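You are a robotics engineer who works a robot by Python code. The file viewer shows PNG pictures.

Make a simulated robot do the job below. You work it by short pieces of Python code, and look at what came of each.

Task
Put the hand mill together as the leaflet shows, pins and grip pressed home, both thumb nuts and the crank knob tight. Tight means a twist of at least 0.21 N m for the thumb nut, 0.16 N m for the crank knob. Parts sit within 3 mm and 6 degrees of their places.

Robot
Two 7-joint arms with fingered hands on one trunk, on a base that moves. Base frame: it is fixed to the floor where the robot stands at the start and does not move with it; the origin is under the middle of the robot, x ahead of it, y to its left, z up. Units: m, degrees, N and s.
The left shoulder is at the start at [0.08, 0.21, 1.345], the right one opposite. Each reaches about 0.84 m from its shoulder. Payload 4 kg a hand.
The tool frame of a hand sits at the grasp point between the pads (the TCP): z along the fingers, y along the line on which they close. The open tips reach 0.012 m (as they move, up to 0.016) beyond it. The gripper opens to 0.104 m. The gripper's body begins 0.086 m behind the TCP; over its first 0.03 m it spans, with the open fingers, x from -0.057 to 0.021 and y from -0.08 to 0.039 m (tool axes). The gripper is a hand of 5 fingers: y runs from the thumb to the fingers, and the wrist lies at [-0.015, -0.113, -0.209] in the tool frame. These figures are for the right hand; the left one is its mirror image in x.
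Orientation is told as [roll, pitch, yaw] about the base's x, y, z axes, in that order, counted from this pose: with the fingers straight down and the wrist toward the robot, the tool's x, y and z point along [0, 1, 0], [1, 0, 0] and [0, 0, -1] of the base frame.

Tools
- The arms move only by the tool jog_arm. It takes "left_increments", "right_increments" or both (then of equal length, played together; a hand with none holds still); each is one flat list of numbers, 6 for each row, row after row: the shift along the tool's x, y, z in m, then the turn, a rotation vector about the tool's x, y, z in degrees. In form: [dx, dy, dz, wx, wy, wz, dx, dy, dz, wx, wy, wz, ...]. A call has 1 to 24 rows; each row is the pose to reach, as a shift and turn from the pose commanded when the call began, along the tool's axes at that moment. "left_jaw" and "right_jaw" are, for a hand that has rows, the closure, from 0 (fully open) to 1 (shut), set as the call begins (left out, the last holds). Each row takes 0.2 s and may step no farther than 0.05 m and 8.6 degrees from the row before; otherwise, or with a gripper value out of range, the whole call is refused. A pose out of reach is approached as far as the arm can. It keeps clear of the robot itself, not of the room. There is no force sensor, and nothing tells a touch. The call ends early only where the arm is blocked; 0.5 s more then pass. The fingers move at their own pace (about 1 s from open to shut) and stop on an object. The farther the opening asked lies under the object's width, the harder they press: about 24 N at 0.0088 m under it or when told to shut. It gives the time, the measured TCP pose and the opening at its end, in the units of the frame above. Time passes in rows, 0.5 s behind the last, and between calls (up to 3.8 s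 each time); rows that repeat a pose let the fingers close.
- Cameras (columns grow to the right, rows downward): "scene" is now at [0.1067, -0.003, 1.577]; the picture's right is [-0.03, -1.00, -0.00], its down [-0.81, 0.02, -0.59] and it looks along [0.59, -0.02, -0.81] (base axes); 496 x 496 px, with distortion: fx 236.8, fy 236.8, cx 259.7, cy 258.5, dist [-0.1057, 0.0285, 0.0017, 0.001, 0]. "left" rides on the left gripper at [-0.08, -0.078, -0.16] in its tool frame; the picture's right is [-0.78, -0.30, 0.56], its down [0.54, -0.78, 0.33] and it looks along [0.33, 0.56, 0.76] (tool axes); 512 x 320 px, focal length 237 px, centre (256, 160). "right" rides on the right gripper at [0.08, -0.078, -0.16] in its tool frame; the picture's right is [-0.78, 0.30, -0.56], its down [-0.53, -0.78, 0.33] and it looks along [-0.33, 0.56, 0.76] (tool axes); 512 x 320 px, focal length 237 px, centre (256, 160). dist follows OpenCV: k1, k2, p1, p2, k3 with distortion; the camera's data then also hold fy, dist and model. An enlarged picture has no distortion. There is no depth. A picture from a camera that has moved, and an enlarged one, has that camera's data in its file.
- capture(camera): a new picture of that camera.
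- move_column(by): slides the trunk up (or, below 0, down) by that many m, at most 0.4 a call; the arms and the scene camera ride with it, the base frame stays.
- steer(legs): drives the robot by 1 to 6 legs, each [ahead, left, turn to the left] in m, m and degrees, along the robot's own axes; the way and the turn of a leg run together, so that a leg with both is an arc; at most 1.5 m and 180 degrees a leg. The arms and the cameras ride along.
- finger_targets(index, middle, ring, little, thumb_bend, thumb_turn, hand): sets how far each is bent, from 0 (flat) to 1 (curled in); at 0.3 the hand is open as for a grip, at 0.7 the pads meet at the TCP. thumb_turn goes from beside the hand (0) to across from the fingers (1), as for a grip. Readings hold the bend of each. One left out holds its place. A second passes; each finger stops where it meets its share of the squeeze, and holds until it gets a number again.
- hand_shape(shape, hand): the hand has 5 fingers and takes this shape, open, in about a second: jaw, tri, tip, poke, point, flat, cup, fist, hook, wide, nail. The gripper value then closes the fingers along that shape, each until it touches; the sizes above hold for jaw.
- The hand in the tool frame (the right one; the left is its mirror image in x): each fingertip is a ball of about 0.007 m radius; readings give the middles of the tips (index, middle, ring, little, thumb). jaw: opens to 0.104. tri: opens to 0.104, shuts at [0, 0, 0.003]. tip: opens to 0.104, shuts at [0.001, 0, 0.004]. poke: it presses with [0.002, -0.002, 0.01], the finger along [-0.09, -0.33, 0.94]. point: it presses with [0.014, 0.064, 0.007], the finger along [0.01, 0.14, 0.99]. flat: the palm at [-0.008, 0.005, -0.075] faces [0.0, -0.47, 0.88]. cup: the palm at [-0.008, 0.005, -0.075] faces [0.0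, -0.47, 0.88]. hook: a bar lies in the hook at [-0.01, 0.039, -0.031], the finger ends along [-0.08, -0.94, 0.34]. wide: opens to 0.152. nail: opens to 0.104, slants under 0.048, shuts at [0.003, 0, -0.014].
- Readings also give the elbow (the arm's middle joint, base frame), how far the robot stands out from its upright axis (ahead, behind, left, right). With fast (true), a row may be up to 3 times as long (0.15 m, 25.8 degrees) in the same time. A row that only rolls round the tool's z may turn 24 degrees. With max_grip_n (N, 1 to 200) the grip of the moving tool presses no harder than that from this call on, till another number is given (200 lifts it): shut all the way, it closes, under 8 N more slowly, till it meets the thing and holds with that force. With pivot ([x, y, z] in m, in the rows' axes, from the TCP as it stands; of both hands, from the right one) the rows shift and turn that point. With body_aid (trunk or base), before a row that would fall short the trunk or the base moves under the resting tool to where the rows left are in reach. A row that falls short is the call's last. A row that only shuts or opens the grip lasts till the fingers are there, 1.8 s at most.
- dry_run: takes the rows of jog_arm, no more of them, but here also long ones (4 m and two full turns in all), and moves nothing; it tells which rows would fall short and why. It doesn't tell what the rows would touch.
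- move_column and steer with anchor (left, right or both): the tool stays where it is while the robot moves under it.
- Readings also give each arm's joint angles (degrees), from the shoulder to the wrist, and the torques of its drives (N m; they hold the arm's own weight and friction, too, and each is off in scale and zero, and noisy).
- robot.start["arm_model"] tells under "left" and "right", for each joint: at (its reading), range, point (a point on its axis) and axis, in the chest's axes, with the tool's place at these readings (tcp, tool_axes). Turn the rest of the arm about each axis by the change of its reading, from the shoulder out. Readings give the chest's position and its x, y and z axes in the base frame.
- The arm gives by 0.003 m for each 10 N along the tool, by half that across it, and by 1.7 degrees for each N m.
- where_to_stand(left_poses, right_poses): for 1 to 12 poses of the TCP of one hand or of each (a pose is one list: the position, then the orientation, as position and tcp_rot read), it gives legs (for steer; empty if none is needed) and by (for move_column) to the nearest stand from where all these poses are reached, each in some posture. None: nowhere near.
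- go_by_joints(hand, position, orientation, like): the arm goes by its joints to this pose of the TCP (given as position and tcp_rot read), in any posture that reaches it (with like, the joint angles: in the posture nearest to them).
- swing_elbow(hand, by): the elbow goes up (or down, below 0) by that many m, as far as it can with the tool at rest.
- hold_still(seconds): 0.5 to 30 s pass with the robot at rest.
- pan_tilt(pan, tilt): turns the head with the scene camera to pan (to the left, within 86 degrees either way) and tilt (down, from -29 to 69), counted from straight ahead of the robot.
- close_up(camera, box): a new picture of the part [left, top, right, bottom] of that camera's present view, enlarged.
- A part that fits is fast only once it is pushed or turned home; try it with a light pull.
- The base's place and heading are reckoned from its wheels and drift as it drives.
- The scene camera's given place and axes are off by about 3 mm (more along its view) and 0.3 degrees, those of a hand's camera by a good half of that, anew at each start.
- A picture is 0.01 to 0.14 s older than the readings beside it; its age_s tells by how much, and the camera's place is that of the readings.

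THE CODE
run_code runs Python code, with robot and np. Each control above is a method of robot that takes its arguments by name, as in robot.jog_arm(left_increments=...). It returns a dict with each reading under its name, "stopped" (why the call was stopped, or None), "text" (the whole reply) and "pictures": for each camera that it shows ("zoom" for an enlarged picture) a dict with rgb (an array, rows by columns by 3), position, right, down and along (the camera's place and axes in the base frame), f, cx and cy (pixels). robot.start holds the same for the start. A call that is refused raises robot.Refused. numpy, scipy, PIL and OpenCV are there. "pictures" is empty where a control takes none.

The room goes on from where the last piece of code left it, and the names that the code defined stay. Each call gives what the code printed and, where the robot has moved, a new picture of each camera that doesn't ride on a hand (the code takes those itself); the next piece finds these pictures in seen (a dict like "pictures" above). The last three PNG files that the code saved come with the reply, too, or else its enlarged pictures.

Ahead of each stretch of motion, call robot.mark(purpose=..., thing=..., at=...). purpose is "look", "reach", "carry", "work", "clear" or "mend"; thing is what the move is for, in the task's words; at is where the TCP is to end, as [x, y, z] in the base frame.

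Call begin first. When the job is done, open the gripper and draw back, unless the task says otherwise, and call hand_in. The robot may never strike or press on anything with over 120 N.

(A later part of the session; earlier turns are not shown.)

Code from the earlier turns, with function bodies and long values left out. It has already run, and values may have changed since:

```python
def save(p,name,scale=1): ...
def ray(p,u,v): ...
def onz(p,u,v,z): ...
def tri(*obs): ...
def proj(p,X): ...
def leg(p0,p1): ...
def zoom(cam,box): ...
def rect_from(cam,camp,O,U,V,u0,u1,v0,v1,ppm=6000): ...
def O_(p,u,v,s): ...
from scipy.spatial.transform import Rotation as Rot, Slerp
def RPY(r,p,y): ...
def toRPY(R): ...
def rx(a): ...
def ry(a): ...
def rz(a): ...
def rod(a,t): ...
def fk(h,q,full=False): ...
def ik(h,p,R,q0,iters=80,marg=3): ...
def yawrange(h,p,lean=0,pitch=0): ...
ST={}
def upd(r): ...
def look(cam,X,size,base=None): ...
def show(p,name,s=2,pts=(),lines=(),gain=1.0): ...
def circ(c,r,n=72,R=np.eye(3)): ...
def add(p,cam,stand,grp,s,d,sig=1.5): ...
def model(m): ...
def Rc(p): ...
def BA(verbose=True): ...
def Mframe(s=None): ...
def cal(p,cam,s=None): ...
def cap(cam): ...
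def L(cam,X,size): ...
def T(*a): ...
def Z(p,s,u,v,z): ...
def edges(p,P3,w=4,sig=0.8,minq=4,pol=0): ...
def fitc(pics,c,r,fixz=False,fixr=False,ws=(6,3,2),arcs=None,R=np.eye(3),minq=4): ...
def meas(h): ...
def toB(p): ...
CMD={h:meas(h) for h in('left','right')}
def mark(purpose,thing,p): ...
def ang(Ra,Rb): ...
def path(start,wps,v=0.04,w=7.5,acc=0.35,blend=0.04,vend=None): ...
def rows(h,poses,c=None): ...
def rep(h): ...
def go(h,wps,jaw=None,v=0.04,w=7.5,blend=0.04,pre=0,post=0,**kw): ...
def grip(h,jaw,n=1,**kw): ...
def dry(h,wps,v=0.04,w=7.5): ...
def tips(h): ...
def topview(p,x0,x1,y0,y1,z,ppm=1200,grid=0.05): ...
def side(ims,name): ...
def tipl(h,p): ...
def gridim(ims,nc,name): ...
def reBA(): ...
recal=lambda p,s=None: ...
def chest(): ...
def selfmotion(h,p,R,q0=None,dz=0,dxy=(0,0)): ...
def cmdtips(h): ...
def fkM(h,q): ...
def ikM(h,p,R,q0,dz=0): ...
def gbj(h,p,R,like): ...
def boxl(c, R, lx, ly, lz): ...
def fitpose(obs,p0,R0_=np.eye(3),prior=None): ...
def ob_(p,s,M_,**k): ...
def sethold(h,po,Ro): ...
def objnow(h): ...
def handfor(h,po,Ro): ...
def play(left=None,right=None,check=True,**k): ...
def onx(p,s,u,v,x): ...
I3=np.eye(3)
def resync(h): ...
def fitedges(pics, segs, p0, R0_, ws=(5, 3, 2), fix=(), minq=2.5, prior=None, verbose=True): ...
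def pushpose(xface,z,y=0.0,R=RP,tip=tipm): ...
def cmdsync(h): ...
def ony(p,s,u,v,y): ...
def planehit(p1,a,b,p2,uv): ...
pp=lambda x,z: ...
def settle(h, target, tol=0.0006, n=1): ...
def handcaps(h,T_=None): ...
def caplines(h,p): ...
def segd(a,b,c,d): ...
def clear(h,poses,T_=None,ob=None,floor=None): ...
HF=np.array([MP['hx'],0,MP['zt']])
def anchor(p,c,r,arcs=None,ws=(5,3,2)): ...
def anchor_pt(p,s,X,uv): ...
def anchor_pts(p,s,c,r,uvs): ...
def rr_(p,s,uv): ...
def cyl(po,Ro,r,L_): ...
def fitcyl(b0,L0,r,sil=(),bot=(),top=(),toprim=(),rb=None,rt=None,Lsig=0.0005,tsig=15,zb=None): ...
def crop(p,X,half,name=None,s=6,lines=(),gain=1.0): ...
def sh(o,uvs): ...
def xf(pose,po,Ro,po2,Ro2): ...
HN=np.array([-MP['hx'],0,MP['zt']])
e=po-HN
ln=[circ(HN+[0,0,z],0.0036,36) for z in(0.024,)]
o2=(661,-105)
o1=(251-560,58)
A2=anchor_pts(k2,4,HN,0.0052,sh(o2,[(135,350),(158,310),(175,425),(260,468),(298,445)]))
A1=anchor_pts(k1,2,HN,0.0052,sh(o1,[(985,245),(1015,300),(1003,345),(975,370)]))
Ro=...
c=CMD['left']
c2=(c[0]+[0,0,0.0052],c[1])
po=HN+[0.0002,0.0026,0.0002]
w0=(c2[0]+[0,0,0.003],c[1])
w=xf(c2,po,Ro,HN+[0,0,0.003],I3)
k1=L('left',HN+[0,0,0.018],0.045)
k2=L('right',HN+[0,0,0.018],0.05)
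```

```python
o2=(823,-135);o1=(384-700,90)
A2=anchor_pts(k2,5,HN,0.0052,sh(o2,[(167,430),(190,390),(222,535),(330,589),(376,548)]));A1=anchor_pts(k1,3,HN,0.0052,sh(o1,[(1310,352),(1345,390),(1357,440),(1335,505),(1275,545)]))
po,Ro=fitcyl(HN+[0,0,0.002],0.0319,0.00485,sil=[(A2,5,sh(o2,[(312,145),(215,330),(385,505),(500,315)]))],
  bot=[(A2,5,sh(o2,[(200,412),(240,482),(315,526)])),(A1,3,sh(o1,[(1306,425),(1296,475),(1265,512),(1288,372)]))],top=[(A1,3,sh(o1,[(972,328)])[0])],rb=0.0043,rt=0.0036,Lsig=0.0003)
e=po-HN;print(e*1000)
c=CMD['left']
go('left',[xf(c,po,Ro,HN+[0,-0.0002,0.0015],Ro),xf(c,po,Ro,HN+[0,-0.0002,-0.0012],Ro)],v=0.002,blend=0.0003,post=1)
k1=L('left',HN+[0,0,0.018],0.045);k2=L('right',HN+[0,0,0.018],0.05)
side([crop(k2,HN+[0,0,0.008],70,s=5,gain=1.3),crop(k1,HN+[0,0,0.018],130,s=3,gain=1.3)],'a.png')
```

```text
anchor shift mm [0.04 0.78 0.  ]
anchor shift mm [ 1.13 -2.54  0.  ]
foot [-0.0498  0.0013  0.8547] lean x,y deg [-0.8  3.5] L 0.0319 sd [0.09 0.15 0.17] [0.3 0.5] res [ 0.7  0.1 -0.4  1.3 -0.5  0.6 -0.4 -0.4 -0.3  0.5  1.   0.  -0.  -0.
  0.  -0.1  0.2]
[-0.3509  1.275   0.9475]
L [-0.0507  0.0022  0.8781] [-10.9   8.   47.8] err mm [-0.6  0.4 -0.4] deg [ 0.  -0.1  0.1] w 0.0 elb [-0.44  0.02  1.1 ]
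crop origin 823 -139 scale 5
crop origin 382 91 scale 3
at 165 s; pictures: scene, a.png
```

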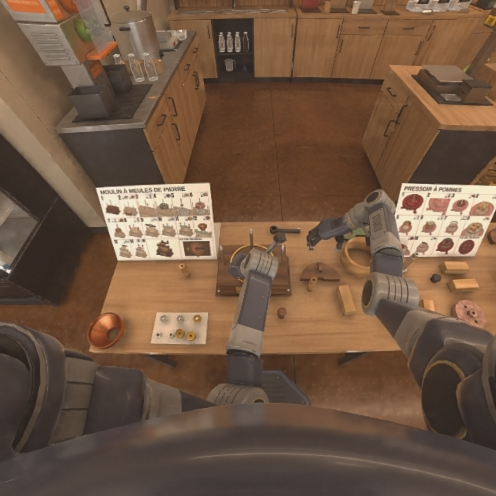

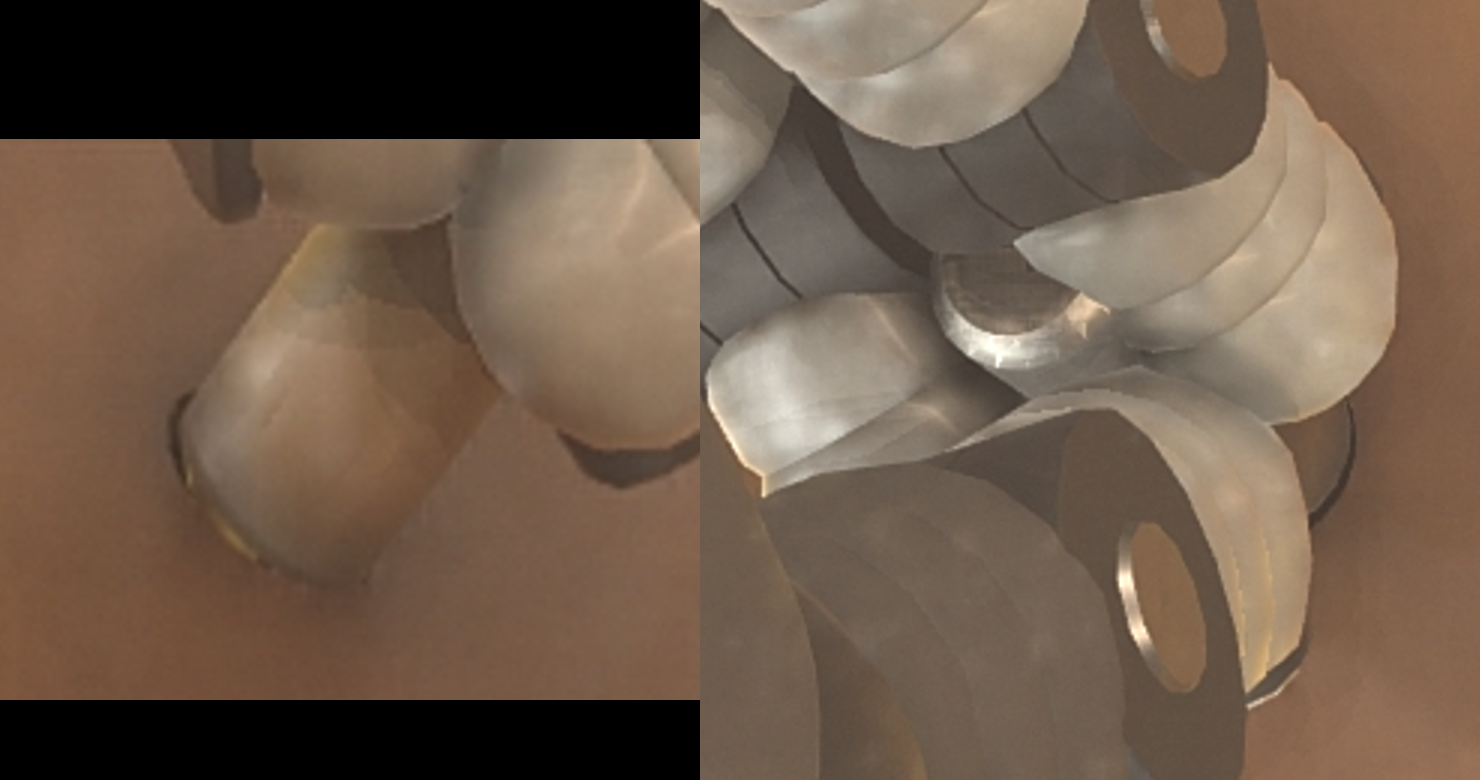

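```python
o2=(823,-139);o1=(382-700,91);print(ST['left_fingertips'])
A2=anchor_pts(k2,5,HN,0.0052,sh(o2,[(167,430),(190,391),(222,535),(330,589),(376,548)]));A1=anchor_pts(k1,3,HN,0.0052,sh(o1,[(1350,400),(1357,440),(1340,495),(1312,526)]))
po,Ro=fitcyl(HN+[0,0,0.0],0.0319,0.00485,sil=[(A2,5,sh(o2,[(305,240),(205,378),(380,560),(490,410)]))],
  bot=[(A2,5,sh(o2,[(178,440),(215,528),(290,578)])),(A1,3,sh(o1,[(1349,440),(1335,488)]))],top=[(A1,3,sh(o1,[(1015,262)])[0])],rb=0.0043,rt=0.0036,Lsig=0.0003)
e=po-HN;print(e*1000)
c=CMD['left'];f0=np.r_[HN[:2],min(po[2],HN[2])-0.0005]
w1=xf(c,po,Ro,f0,I3);w2=xf(c,po,Ro,f0-[0,0,0.006],I3);print(toRPY(w1[1]),clear('left',[w2],floor=HN[2]))
```

```text
[[-0.0087, 0.0006, 0.004], [0.0099, -0.0028, 0.0018], [0.0256, -0.0038, -0.0643], [0.037, -0.004, -0.0711], [0.0011, -0.0071, 0.002]]
anchor shift mm [0.07 0.77 0.  ]
anchor shift mm [ 1.17 -2.53  0.  ]
foot [-0.0493 -0.0003  0.8528] lean x,y deg [4.8 6.9] L 0.0319 sd [0.14 0.17 0.24] [0.4 0.5] res [-0.2  1.   1.6  2.1  0.9  0.8 -2.7 -0.3  0.3  0.3 -0.1 -0.   0.   0.3
  0.5]
[ 0.127  -0.3464 -0.9655]
[-9.7294 -0.1453 47.82  ] {'spindle': (0.0242, 'f0', 0), 'studL': (0.0657, 'palm', 0), 'studR': (0.0878, 'cam', 0), 'floor': (0.0069, 'f1', 0)}
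at 165 s; pictures: none, as the robot has not moved
```

```python
mark('work','second pin',w2[0])
go('left',[w1,w2],v=0.003,w=4,blend=0.001)
print(ST['left_fingertips'])
k1=L('left',HN+[0,0,0.018],0.045);k2=L('right',HN+[0,0,0.018],0.05)
ln=[circ(HN+[0,0,z],0.0036,36) for z in(0.025,)]
side([crop(k2,HN+[0,0,0.008],70,s=4,gain=1.3,lines=ln),crop(k1,HN+[0,0,0.018],130,s=2,gain=1.3,lines=ln)],'a.png')
```

```text
L [-0.0514 -0.0022  0.8735] [-9.8 -0.5 47.7] err mm [ 1.  -1.3  1.6] deg [ 0.2 -0.3 -0.1] w 0.0 elb [-0.46  0.03  1.09]
[[-0.0086, 0.0002, 0.0029], [0.0099, -0.0028, 0.0018], [0.0256, -0.0038, -0.0643], [0.037, -0.004, -0.0711], [-0.0002, -0.0048, 0.0009]]
crop origin 662 -104 scale 4
crop origin 255 58 scale 2
at 167 s; pictures: scene, a.png
```

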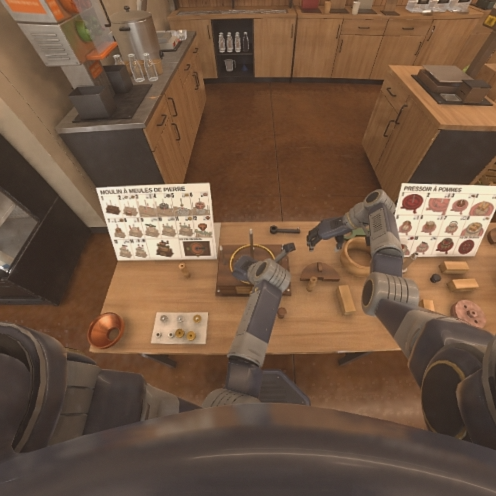

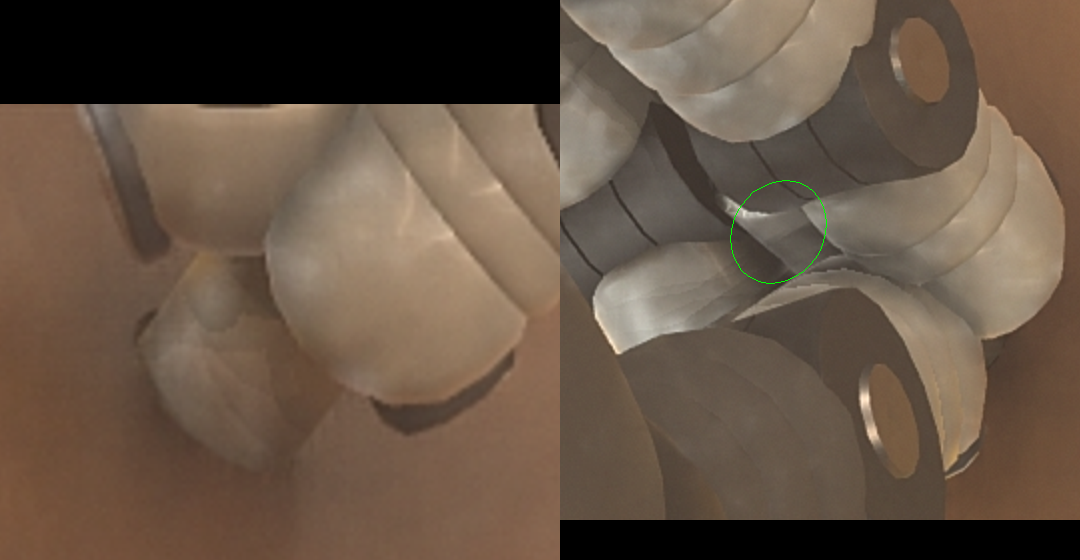

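```python
c=CMD['left'];yv=np.array([0.67,0.74,0]);Rr=Rot.from_rotvec(np.radians(4)*np.cross(yv,[0,0,1])).as_matrix()
w1=xf(c,HN,I3,HN-0.002*yv,Rr);w2=(w1[0]-[0,0,0.0035],w1[1]);print(w1[0]-c[0],clear('left',[w2],floor=HN[2]))
go('left',[w1,w2],v=0.002,w=3,blend=0.0005)
print(ST['left_fingertips'])
k1=L('left',HN+[0,0,0.018],0.045);k2=L('right',HN+[0,0,0.018],0.05)
side([crop(k2,HN+[0,0,0.008],70,s=4,gain=1.3,lines=ln),crop(k1,HN+[0,0,0.018],130,s=2,gain=1.3,lines=ln)],'a.png')
```

```text
[-0.0022 -0.0024 -0.0002] {'spindle': (0.0258, 'f0', 0), 'studL': (0.0718, 'f1', 0), 'studR': (0.0878, 'cam', 0), 'floor': (0.003, 'f1', 0)}
L [-0.0544 -0.0034  0.8707] [-9.6 -4.4 47.8] err mm [ 0.2 -0.   2.5] deg [ 0.3 -0.1  0. ] w 0.0 elb [-0.46  0.04  1.09]
[[-0.0086, 0.0002, 0.0029], [0.0099, -0.0028, 0.0018], [0.0256, -0.0038, -0.0643], [0.037, -0.004, -0.0711], [-0.0002, -0.0048, 0.0009]]
crop origin 660 -106 scale 4
crop origin 257 62 scale 2
at 169 s; pictures: scene, a.png
```

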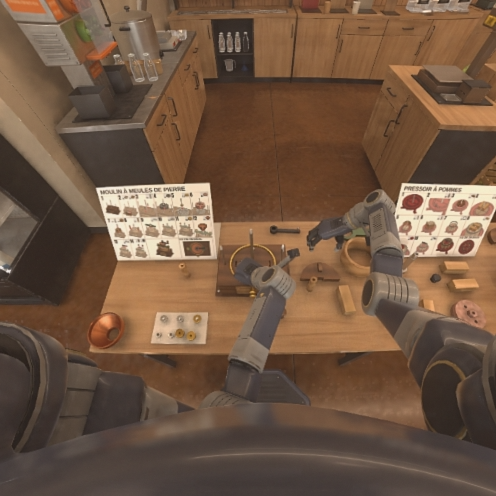

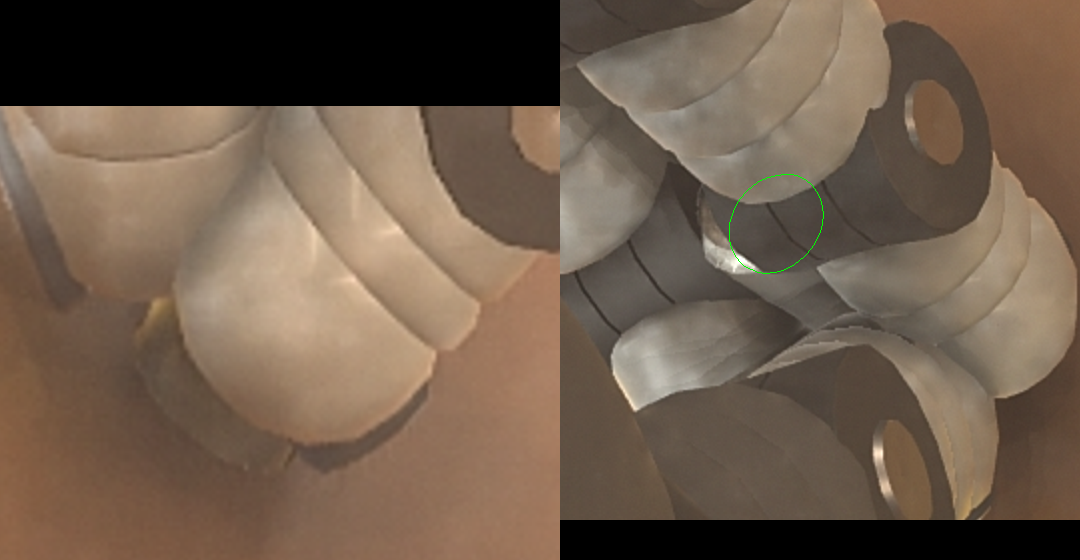

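```python
c=CMD['left']
mark('clear','second pin',c[0]+[-0.01,-0.005,0.05])
grip('left',0.76)
k1=L('left',HN+[0,0,0.018],0.045)
go('left',[(c[0]+[-0.001,-0.001,0.03],c[1]),(c[0]+[-0.03,0.0,0.06],RPY(-3,-12,30))],v=0.02)
k2=L('right',HN+[0,0,0.018],0.05);k3=L('left',HN+[0,0,0.018],0.045)
print(ST['left_joint angles'])
side([crop(k2,HN+[0,0,0.008],70,s=4,gain=1.3,lines=ln),crop(k1,HN+[0,0,0.018],130,s=2,gain=1.3,lines=ln),crop(k3,HN+[0,0,0.018],130,s=2,gain=1.3,lines=ln)],'a.png')
```

```text
L [-0.0544 -0.0021  0.8689] [-9.7 -4.3 47.7] err mm [0.2 1.3 0.7] deg [ 0.1 -0.1 -0.1] w 0.0259 elb [-0.46  0.04  1.09]
L [-0.0855 -0.0038  0.9279] [ -2.9 -11.9  29.9] err mm [-0.9 -0.4 -0.3] deg [ 0.   0.1 -0. ] w 0.0248 elb [-0.49  0.09  1.06]
[72.9, -22.9, -103.4, 89.2, -65.1, -69.1, 67.9]
crop origin 657 -108 scale 4
crop origin 253 61 scale 2
crop origin 251 61 scale 2
at 172 s; pictures: scene, a.png
```

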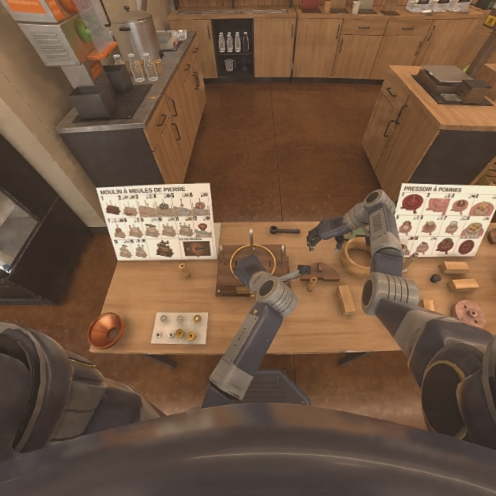

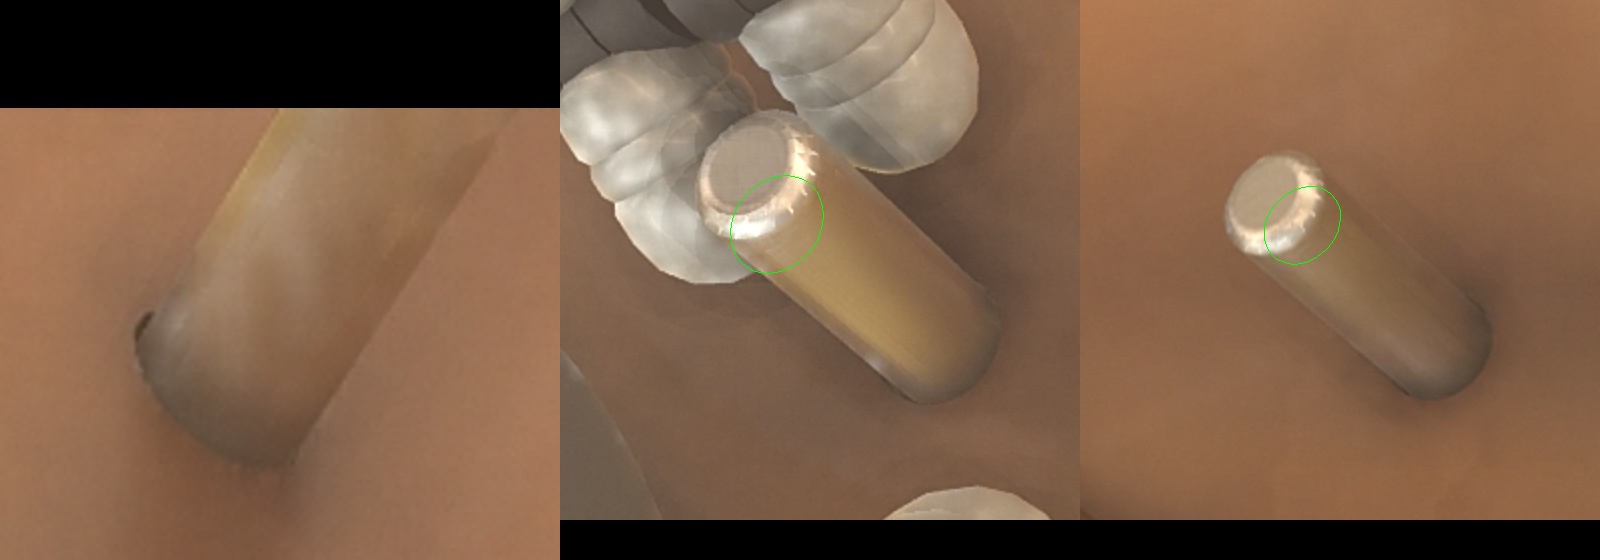

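```python
o2=(657,-108);o3=(251-1080,61)
A2=anchor_pts(k2,4,HN,0.0052,sh(o2,[(135,345),(152,312),(170,420),(255,466),(296,455)]));A3=anchor_pts(k3,2,HN,0.0052,sh(o3,[(1480,305),(1492,340),(1470,388),(1430,401),(1402,392)]))
po,Ro=fitcyl(HN+[0,0,-0.005],0.0319,0.00485,sil=[(A2,4,sh(o2,[(272,115),(175,285),(300,440),(505,130)])),(A3,2,sh(o3,[(1250,258),(1390,383),(1340,178),(1470,295)]))],top=[(A3,2,sh(o3,[(1264,194)])[0])],Lsig=0.0001)
TN=po+Ro@[0,0,0.0319];print((TN-HN)*1000)
mark('reach','pins, to press them home',TN+[0,0,0.02])
r=upd(robot.hand_shape(shape='poke',hand='left'));print(r['left_fingertips'],r['left_bend'])
tipP=np.array([-0.002,-0.002,0.003])
def presspose(top,R): return (np.array(top)+[0,0,0.007]-R@tipP,R)
for y in(0,15,30):
  for pt_ in(-10,-18): print(y,pt_,clear('left',[presspose(HN+[0,0,0.015],rz(y)@RPY(0,pt_,0))]))
for y in(-60,-75,-90,-105):
  for pt_ in(0,-10,-18): print(y,pt_,clear('left',[presspose(HF+[0,0,0.015],rz(y)@RPY(0,pt_,0))]))
```

```text
anchor shift mm [-0.03  0.89  0.  ]
anchor shift mm [-0.33 -0.87  0.  ]
foot [-0.0494 -0.0006  0.8511] lean x,y deg [2.4 5.7] L 0.0319 sd [0.17 0.6  0.6 ] [0.7 1.5] res [ 2.  -0.4  0.1  0.8  0.7  5.2  2.3  1.2  0.2 -0.2  0.  -0.   0.2  0.4]
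[ 1.3745  2.5383 29.0569]
[[-0.0038, -0.0073, 0.0002], [0.0084, -0.0035, -0.0442], [0.0244, -0.0076, -0.0484], [0.0383, -0.0092, -0.0565], [-0.0161, 0.0045, -0.0373]] [0.73, 0.91, 0.91, 0.93, 1.0, 0.86]
0 -10 {'spindle': (0.0086, 'f1', 0), 'studL': (0.0476, 'f3', 0), 'studR': (0.08, 'palm', 0)}
0 -18 {'spindle': (0.0139, 'f1', 0), 'studL': (0.0523, 'f3', 0), 'studR': (0.0858, 'palm', 0)}
15 -10 {'spindle': (0.0153, 'f1', 0), 'studL': (0.0513, 'f3', 0), 'studR': (0.0812, 'palm', 0)}
15 -18 {'spindle': (0.0193, 'f1', 0), 'studL': (0.0586, 'f3', 0), 'studR': (0.0838, 'palm', 0)}
30 -10 {'spindle': (0.0197, 'palm', 0), 'studL': (0.0596, 'f3', 0), 'studR': (0.0829, 'thumb', 0)}
30 -18 {'spindle': (0.0257, 'f1', 0), 'studL': (0.0673, 'f2', 0), 'studR': (0.0824, 'palm', 0)}
-60 0 {'spindle': (0.0216, 'palm', 0), 'studL': (0.039, 'wrist', 0), 'studR': (0.0726, 'palm', 0)}
-60 -10 {'spindle': (0.0189, 'palm', 0), 'studL': (0.0158, 'wrist', 0), 'studR': (0.0797, 'palm', 0)}
-60 -18 {'spindle': (0.0172, 'palm', 0), 'studL': (-0.0007, 'wrist', 0), 'studR': (0.0868, 'palm', 0)}
-75 0 {'spindle': (0.0247, 'palm', 0), 'studL': (0.0463, 'wrist', 0), 'studR': (0.069, 'palm', 0)}
-75 -10 {'spindle': (0.0222, 'palm', 0), 'studL': (0.0264, 'wrist', 0), 'studR': (0.0799, 'palm', 0)}
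-75 -18 {'spindle': (0.0206, 'palm', 0), 'studL': (0.0139, 'wrist', 0), 'studR': (0.0883, 'f1', 0)}
-90 0 {'spindle': (0.0224, 'thumb', 0), 'studL': (0.0561, 'thumb', 0), 'studR': (0.0675, 'palm', 0)}
-90 -10 {'spindle': (0.0218, 'thumb', 0), 'studL': (0.0428, 'thumb', 0), 'studR': (0.0777, 'f1', 0)}
-90 -18 {'spindle': (0.0216, 'palm', 0), 'studL': (0.0351, 'thumb', 0), 'studR': (0.0821, 'f1', 0)}
-105 0 {'spindle': (0.0207, 'thumb', 0), 'studL': (0.0602, 'cam', 0), 'studR': (0.0655, 'f1', 0)}
-105 -10 {'spindle': (0.02, 'palm', 0), 'studL': (0.0494, 'cam', 0), 'studR': (0.0714, 'f1', 0)}
-105 -18 {'spindle': (0.0233, 'palm', 0), 'studL': (0.0463, 'cam', 0), 'studR': (0.0768, 'f1', 0)}
at 174 s; pictures: scene
```

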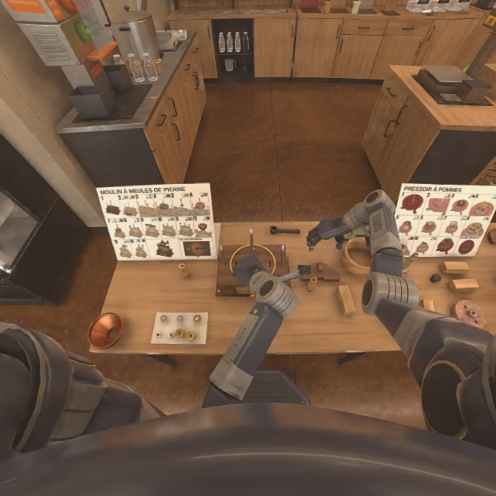

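```python
def force(h,tau0):
    q=ST[h+'_joint angles'];p,R,Ps,As=fk(h,q,True);J=np.cross(As,p-Ps);d=np.array(ST[h+'_joint torques'])-tau0
    w=np.array([1,1,1,1,3,3,5.]);F=np.linalg.lstsq(J*w[:,None],d*w,rcond=None)[0];return np.round(chest()[0]@F,1)
RPN=rz(20)@RPY(0,-14,0);tipP=np.array([-0.003,-0.005,0.0015])
w=presspose(TN+[0,0,0.004],RPN);print(cmdsync('left'))
mark('reach','near pin, to press it home',w[0])
go('left',[(w[0]+[-0.005,0,0.015],RPN),w],v=0.015,blend=0.008,post=1)
tau0=np.array(ST['left_joint torques']);print(ST['left_fingertips'][0],ST['left_bend'])
k1=L('left',HN+[0,0,0.028],0.045);k2=L('right',HN+[0,0,0.018],0.05)
t0=CMD['left'][0]+CMD['left'][1]@np.array(ST['left_fingertips'][0]);print((t0-HN)*1000)
show(k1,'a.png',1.6,lines=tipl('left',k1)[:1],pts=[TN,HN])
```

```text
[0.0003 0.0002 0.0001]
L [-0.0441  0.0073  0.8954] [ -0.1 -14.   20.1] err mm [ 0.7  0.4 -1.1] deg [-0.1 -0.   0.1] w 0.0001 elb [-0.48  0.09  1.06]
[-0.0049, -0.009, -0.0011] [0.74, 0.93, 0.95, 0.96, 1.0, 0.88]
[-2.2139 -0.7897 41.612 ]
at 176 s; pictures: scene, a.png
```

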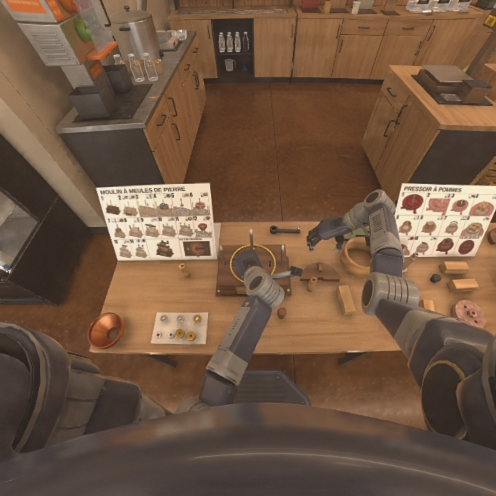

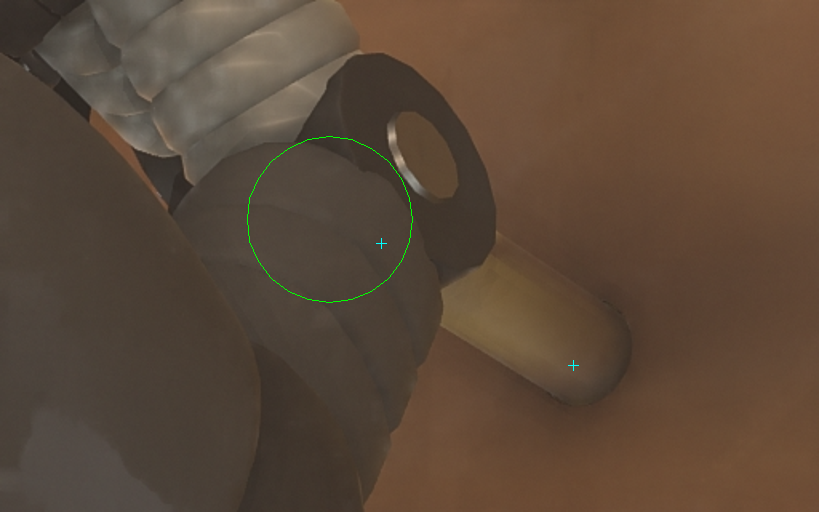

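```python
mark('look','pins',[0.03,-0.25,0.90])
go('right',[([0.035,-0.25,0.90],RPY(0,0,98))])
print(ST['left_fingertips'][0],ST['left_bend'])
k2=L('right',HN+[0,0,0.025],0.06)
t0=CMD['left'][0]+CMD['left'][1]@np.array(ST['left_fingertips'][0]);print((t0-HN)*1000)
ball=lambda p,X,r=0.007:X+r*np.array([np.cos(t)*p['right']+np.sin(t)*p['down'] for t in np.linspace(0,2*np.pi,25)])
show(k2,'a.png',2.2,lines=[ball(k2,t0),circ(HN,0.0052),circ(TN,0.0036)])
```

```text
R [ 0.0336 -0.2499  0.8999] [ 0.2 -0.3 98.2] err mm [-1.4  0.1 -0.1] deg [0.3 0.2 0.2] w 0.0742 elb [-0.23 -0.29  1.15]
[-0.0049, -0.009, -0.0011] [0.74, 0.93, 0.95, 0.96, 1.0, 0.88]
[-2.2139 -0.7897 41.612 ]
at 177 s; pictures: scene, a.png
```

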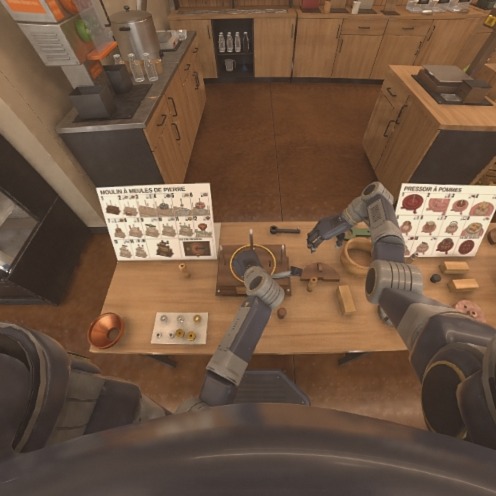

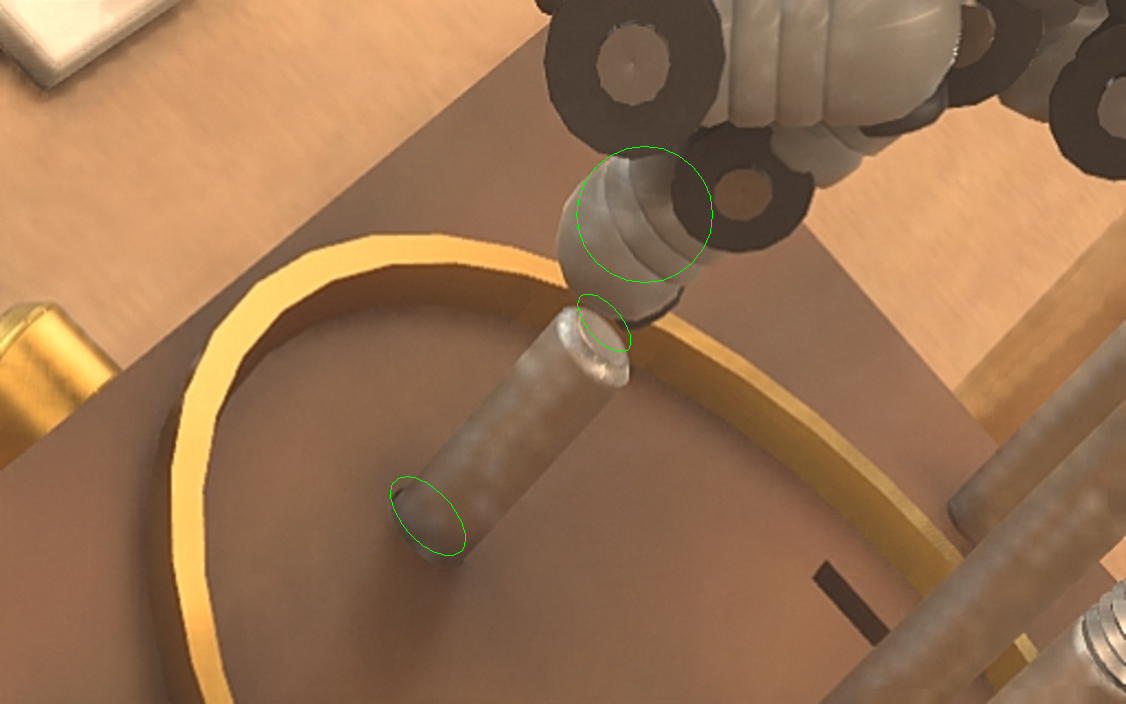

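```python
c=CMD['left'];b=c[0]+[0.0033,0.0026,0]
mark('work','near pin, press home',b+[0,0,-0.016])
go('left',[(b+[0,0,0.0005],c[1]),(b+[0,0,-0.0035],c[1]),(b+[-0.001,-0.0018,-0.007],c[1]),(b+[-0.0012,-0.002,-0.0125],c[1])],v=0.003,blend=0.001,post=1)
def pincheck(H,name='a.png'):
    print(ST['left_fingertips'][0],ST['left_bend'][0],'F',force('left',tau0))
    k=L('right',H+[0,0,0.02],0.05)
    ln=[circ(H,0.0052)]+[[H+[0.007,-0.002,z],H+[0.011,-0.002,z]] for z in(0.01,0.015,0.02,0.025,0.03)]
    crop(k,H+[0,0,0.02],100,name,s=4,gain=1.2,lines=ln);return k
k2=pincheck(HN)
```

```text
L [-0.0428  0.0085  0.8834] [ -0.1 -13.9  20. ] err mm [-0.1  1.  -0.6] deg [-0.1  0.1  0. ] w 0.0001 elb [-0.47  0.1   1.06]
[-0.0011, 0.0053, 0.0046] 0.68 F [-1.7  0.6  1. ]
crop origin 615 239 scale 4
at 180 s; pictures: scene, a.png
```

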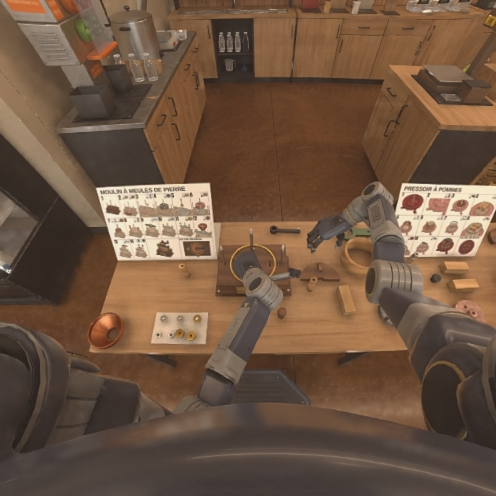

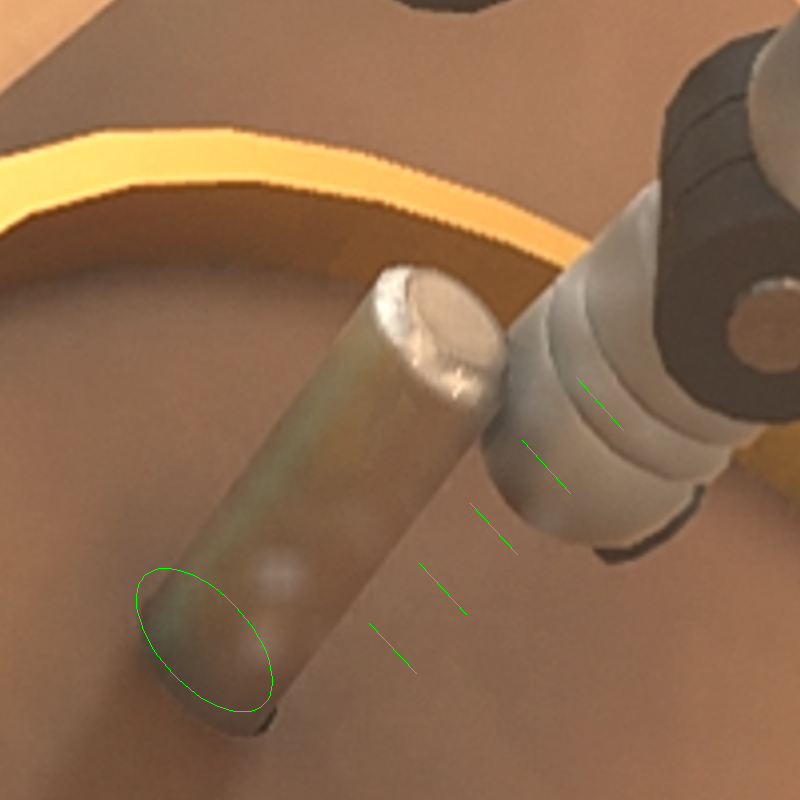

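```python
c=CMD['left']
mark('mend','near pin',c[0]+[0,0,0.022])
go('left',[(c[0]+[0.002,0.0005,0.006],c[1]),(c[0]+[0.0,0,0.022],c[1])],v=0.01,blend=0.002,max_grip_n=200)
print(ST['left_fingertips'],ST['left_bend'])
r=upd(robot.hand_shape(shape='poke',hand='left'));print(r['left_fingertips'],r['left_bend'])
k2=L('right',HN+[0,0,0.025],0.06);k1=L('left',HN+[0,0,0.025],0.045)
t0=CMD['left'][0]+CMD['left'][1]@np.array(ST['left_fingertips'][0]);print((t0-HN)*1000)
side([crop(k2,HN+[0,0,0.028],110,s=4,lines=[ball(k2,t0),circ(HN,0.0052)]),show(k1,None,1.7,lines=[ball(k1,t0),circ(HN,0.0052)])],'a.png')
```

```text
L [-0.0425  0.0077  0.9059] [ -0.1 -14.   20.1] err mm [ 0.2  0.2 -0.1] deg [-0.1 -0.   0.1] w 0.0001 elb [-0.48  0.09  1.07]
[[-0.003, -0.0027, 0.0021], [0.0093, -0.003, -0.0471], [0.0253, -0.0063, -0.0551], [0.0366, -0.009, -0.0606], [-0.0059, -0.0037, -0.0418]] [0.72, 0.93, 0.95, 0.96, 1.0, 1.0]
[[-0.003, -0.0027, 0.0021], [0.0093, -0.003, -0.0471], [0.0253, -0.0063, -0.0551], [0.0366, -0.009, -0.0606], [-0.0059, -0.0037, -0.0418]] [0.72, 0.93, 0.95, 0.96, 1.0, 1.0]
[ 5.708   3.9512 49.5312]
crop origin 610 168 scale 4
at 182 s; pictures: scene, a.png
```

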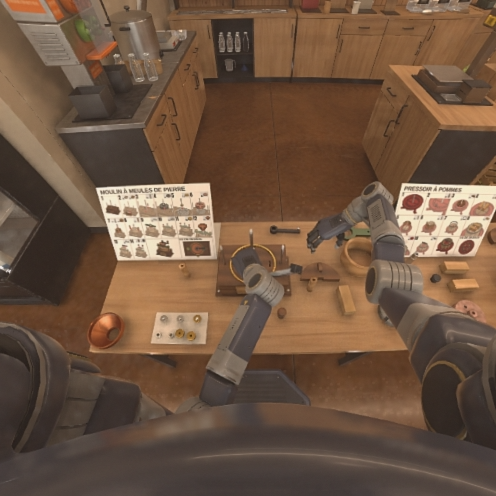

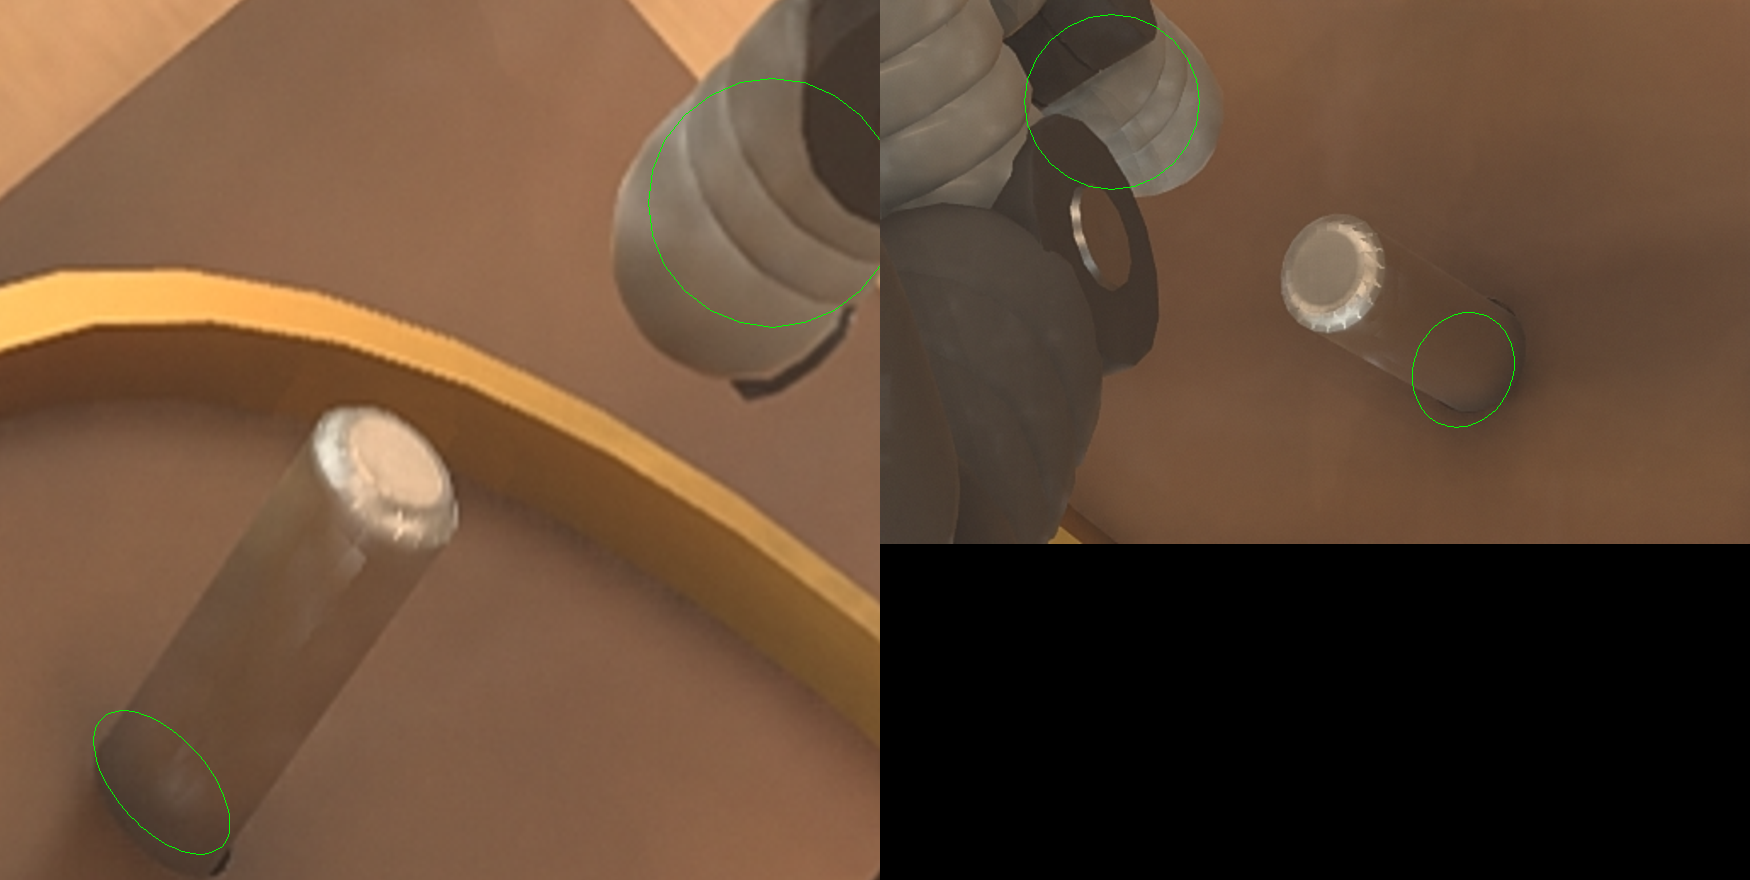

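```python
o2=(610,168);o1=(-880,0)
A2=anchor_pts(k2,4,HN,0.0052,sh(o2,[(97,765),(110,735),(130,845),(205,877),(229,855)]));A1=anchor_pts(k1,1.7,HN,0.0052,sh(o1,[(1492,297),(1526,345),(1510,392),(1465,412),(1440,402)]))
TN,e=T((A2,4,398+610,463+168),(A1,1.7,1327-880,268));print((TN-HN)*1000,e)
FT,e=T((A2,4,742+610,247+168),(A1,1.7,1133-880,106));print((FT-HN)*1000,e)
c=CMD['left'];print(c[1].T@(FT-c[0]))
```

```text
anchor shift mm [ 1.01 -2.01  0.  ]
anchor shift mm [ 1.27 -1.17  0.  ]
[-1.8768 -1.3142 26.9073] [0.0, 0.0]
[ 5.0078  4.7773 47.1939] [0.0, 0.0]
[-0.002  -0.0036  0.0043]
at 182 s; pictures: none, as the robot has not moved
```

```python
tipV=c[1].T@(FT-c[0]);Rp=c[1]
at=lambda H,x,y,z:(H+np.array([x,y,z])/1000-Rp@tipV,Rp)
mark('work','near pin, press home',at(HN,0,0,24)[0])
go('left',[at(HN,-1.6,-1.1,39),at(HN,-1.6,-1.1,36)],v=0.008,blend=0.002,quiet=True);tau0=np.array(ST['left_joint torques'])
go('left',[at(HN,-1.6,-1.1,33.5),at(HN,-0.4,-0.3,30.5),at(HN,0,0,26)],v=0.003,blend=0.001,post=1)
k2=pincheck(HN)
```

```text
L [-0.0476  0.0011  0.8897] [ -0.4 -14.3  20.1] err mm [ 0.2 -1.6  4.9] deg [-0.3 -0.4  0. ] w 0.0001 elb [-0.48  0.09  1.06]
[-0.0018, 0.0017, 0.0028] 0.71 F [-1.5  0.6 -6. ]
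crop origin 620 246 scale 4
at 185 s; pictures: scene, a.png
```

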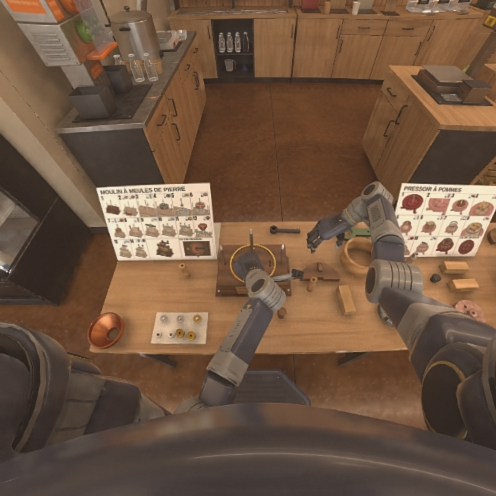

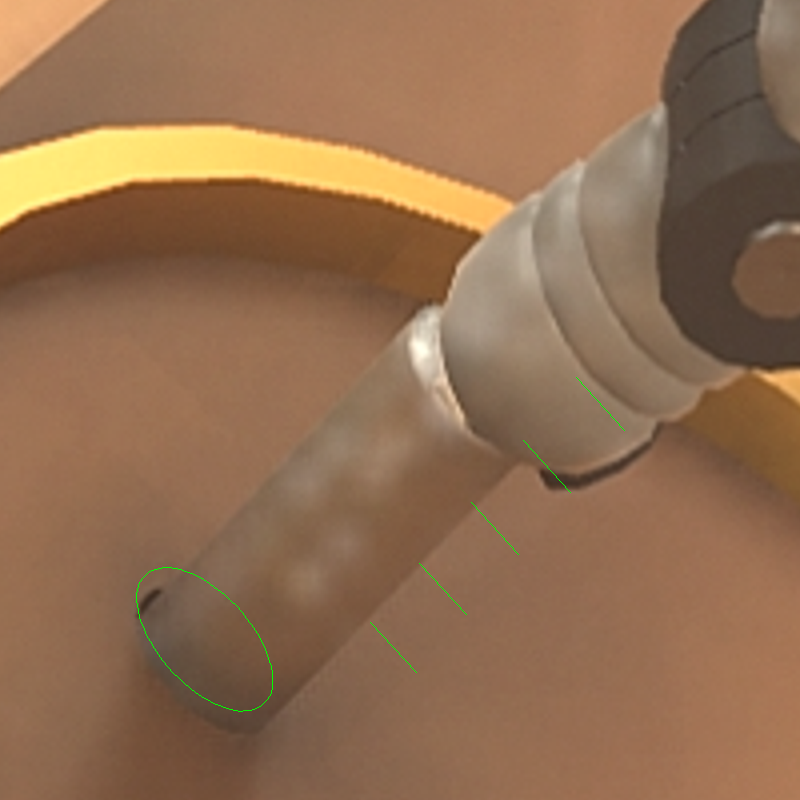

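```python
mark('mend','near pin, press with the knuckles',at(HN,-10,0,50)[0])
Rp=rz(15)@RPY(0,-24,0)
go('left',[(CMD['left'][0]+[-0.001,0,0.012],CMD['left'][1]),(np.array([-0.045,0.003,0.905]),Rp)],v=0.012,blend=0.004)
r=upd(robot.hand_shape(shape='fist',hand='left'));print(r['left_fingertips'],r['left_bend'])
k2=L('right',HN+[-0.01,0,0.055],0.11);k1=L('left',HN+[-0.01,0,0.05],0.085)
side([show(k2,None,1.75,lines=caplines('left',k2)[:8]),show(k1,None,1.75)],'a.png')
```

```text
L [-0.044   0.0022  0.9062] [  0.2 -23.8  14.6] err mm [ 1.  -0.8  1.2] deg [ 0.1  0.2 -0.3] w 0.0001 elb [-0.48  0.15  1.05]
[[-0.0047, -0.0061, -0.0538], [0.01, -0.0078, -0.0517], [0.0248, -0.0103, -0.0606], [0.0374, -0.0102, -0.0601], [-0.02, 0.021, -0.0197]] [0.97, 0.96, 0.98, 0.95, 0.9, 0.65]
at 189 s; pictures: scene, a.png
```

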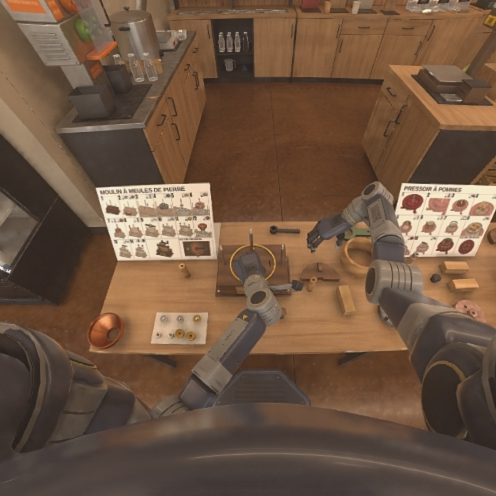

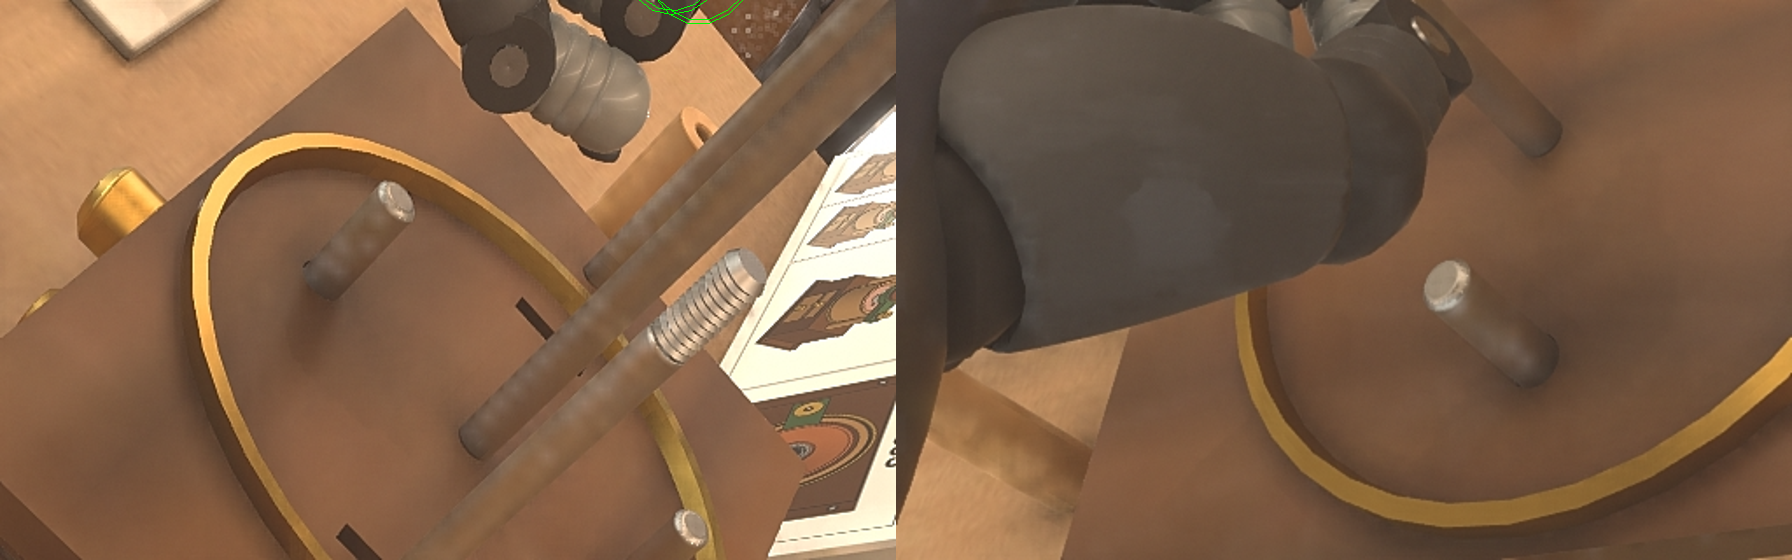

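```python
r=upd(robot.finger_targets(hand='left',index=1,middle=1,ring=1,little=1,thumb_bend=0.2,thumb_turn=0.0));print(r['left_fingertips'],r['left_bend'])
k2=L('right',HN+[-0.01,0,0.055],0.08);k1=cap('left');k3=L('scene',HN+[-0.02,0,0.1],0.16)
side([show(k2,None,1.2),show(k1,None,1.4),show(k3,None,1)],'a.png')
```

```text
[[-0.0063, -0.0048, -0.0584], [0.0097, -0.0068, -0.0565], [0.0246, -0.0095, -0.0632], [0.0379, -0.0101, -0.0667], [-0.0723, -0.0588, -0.0239]] [1.0, 1.0, 1.0, 1.0, 0.36, 0.49]
at 190 s; pictures: scene, a.png
```

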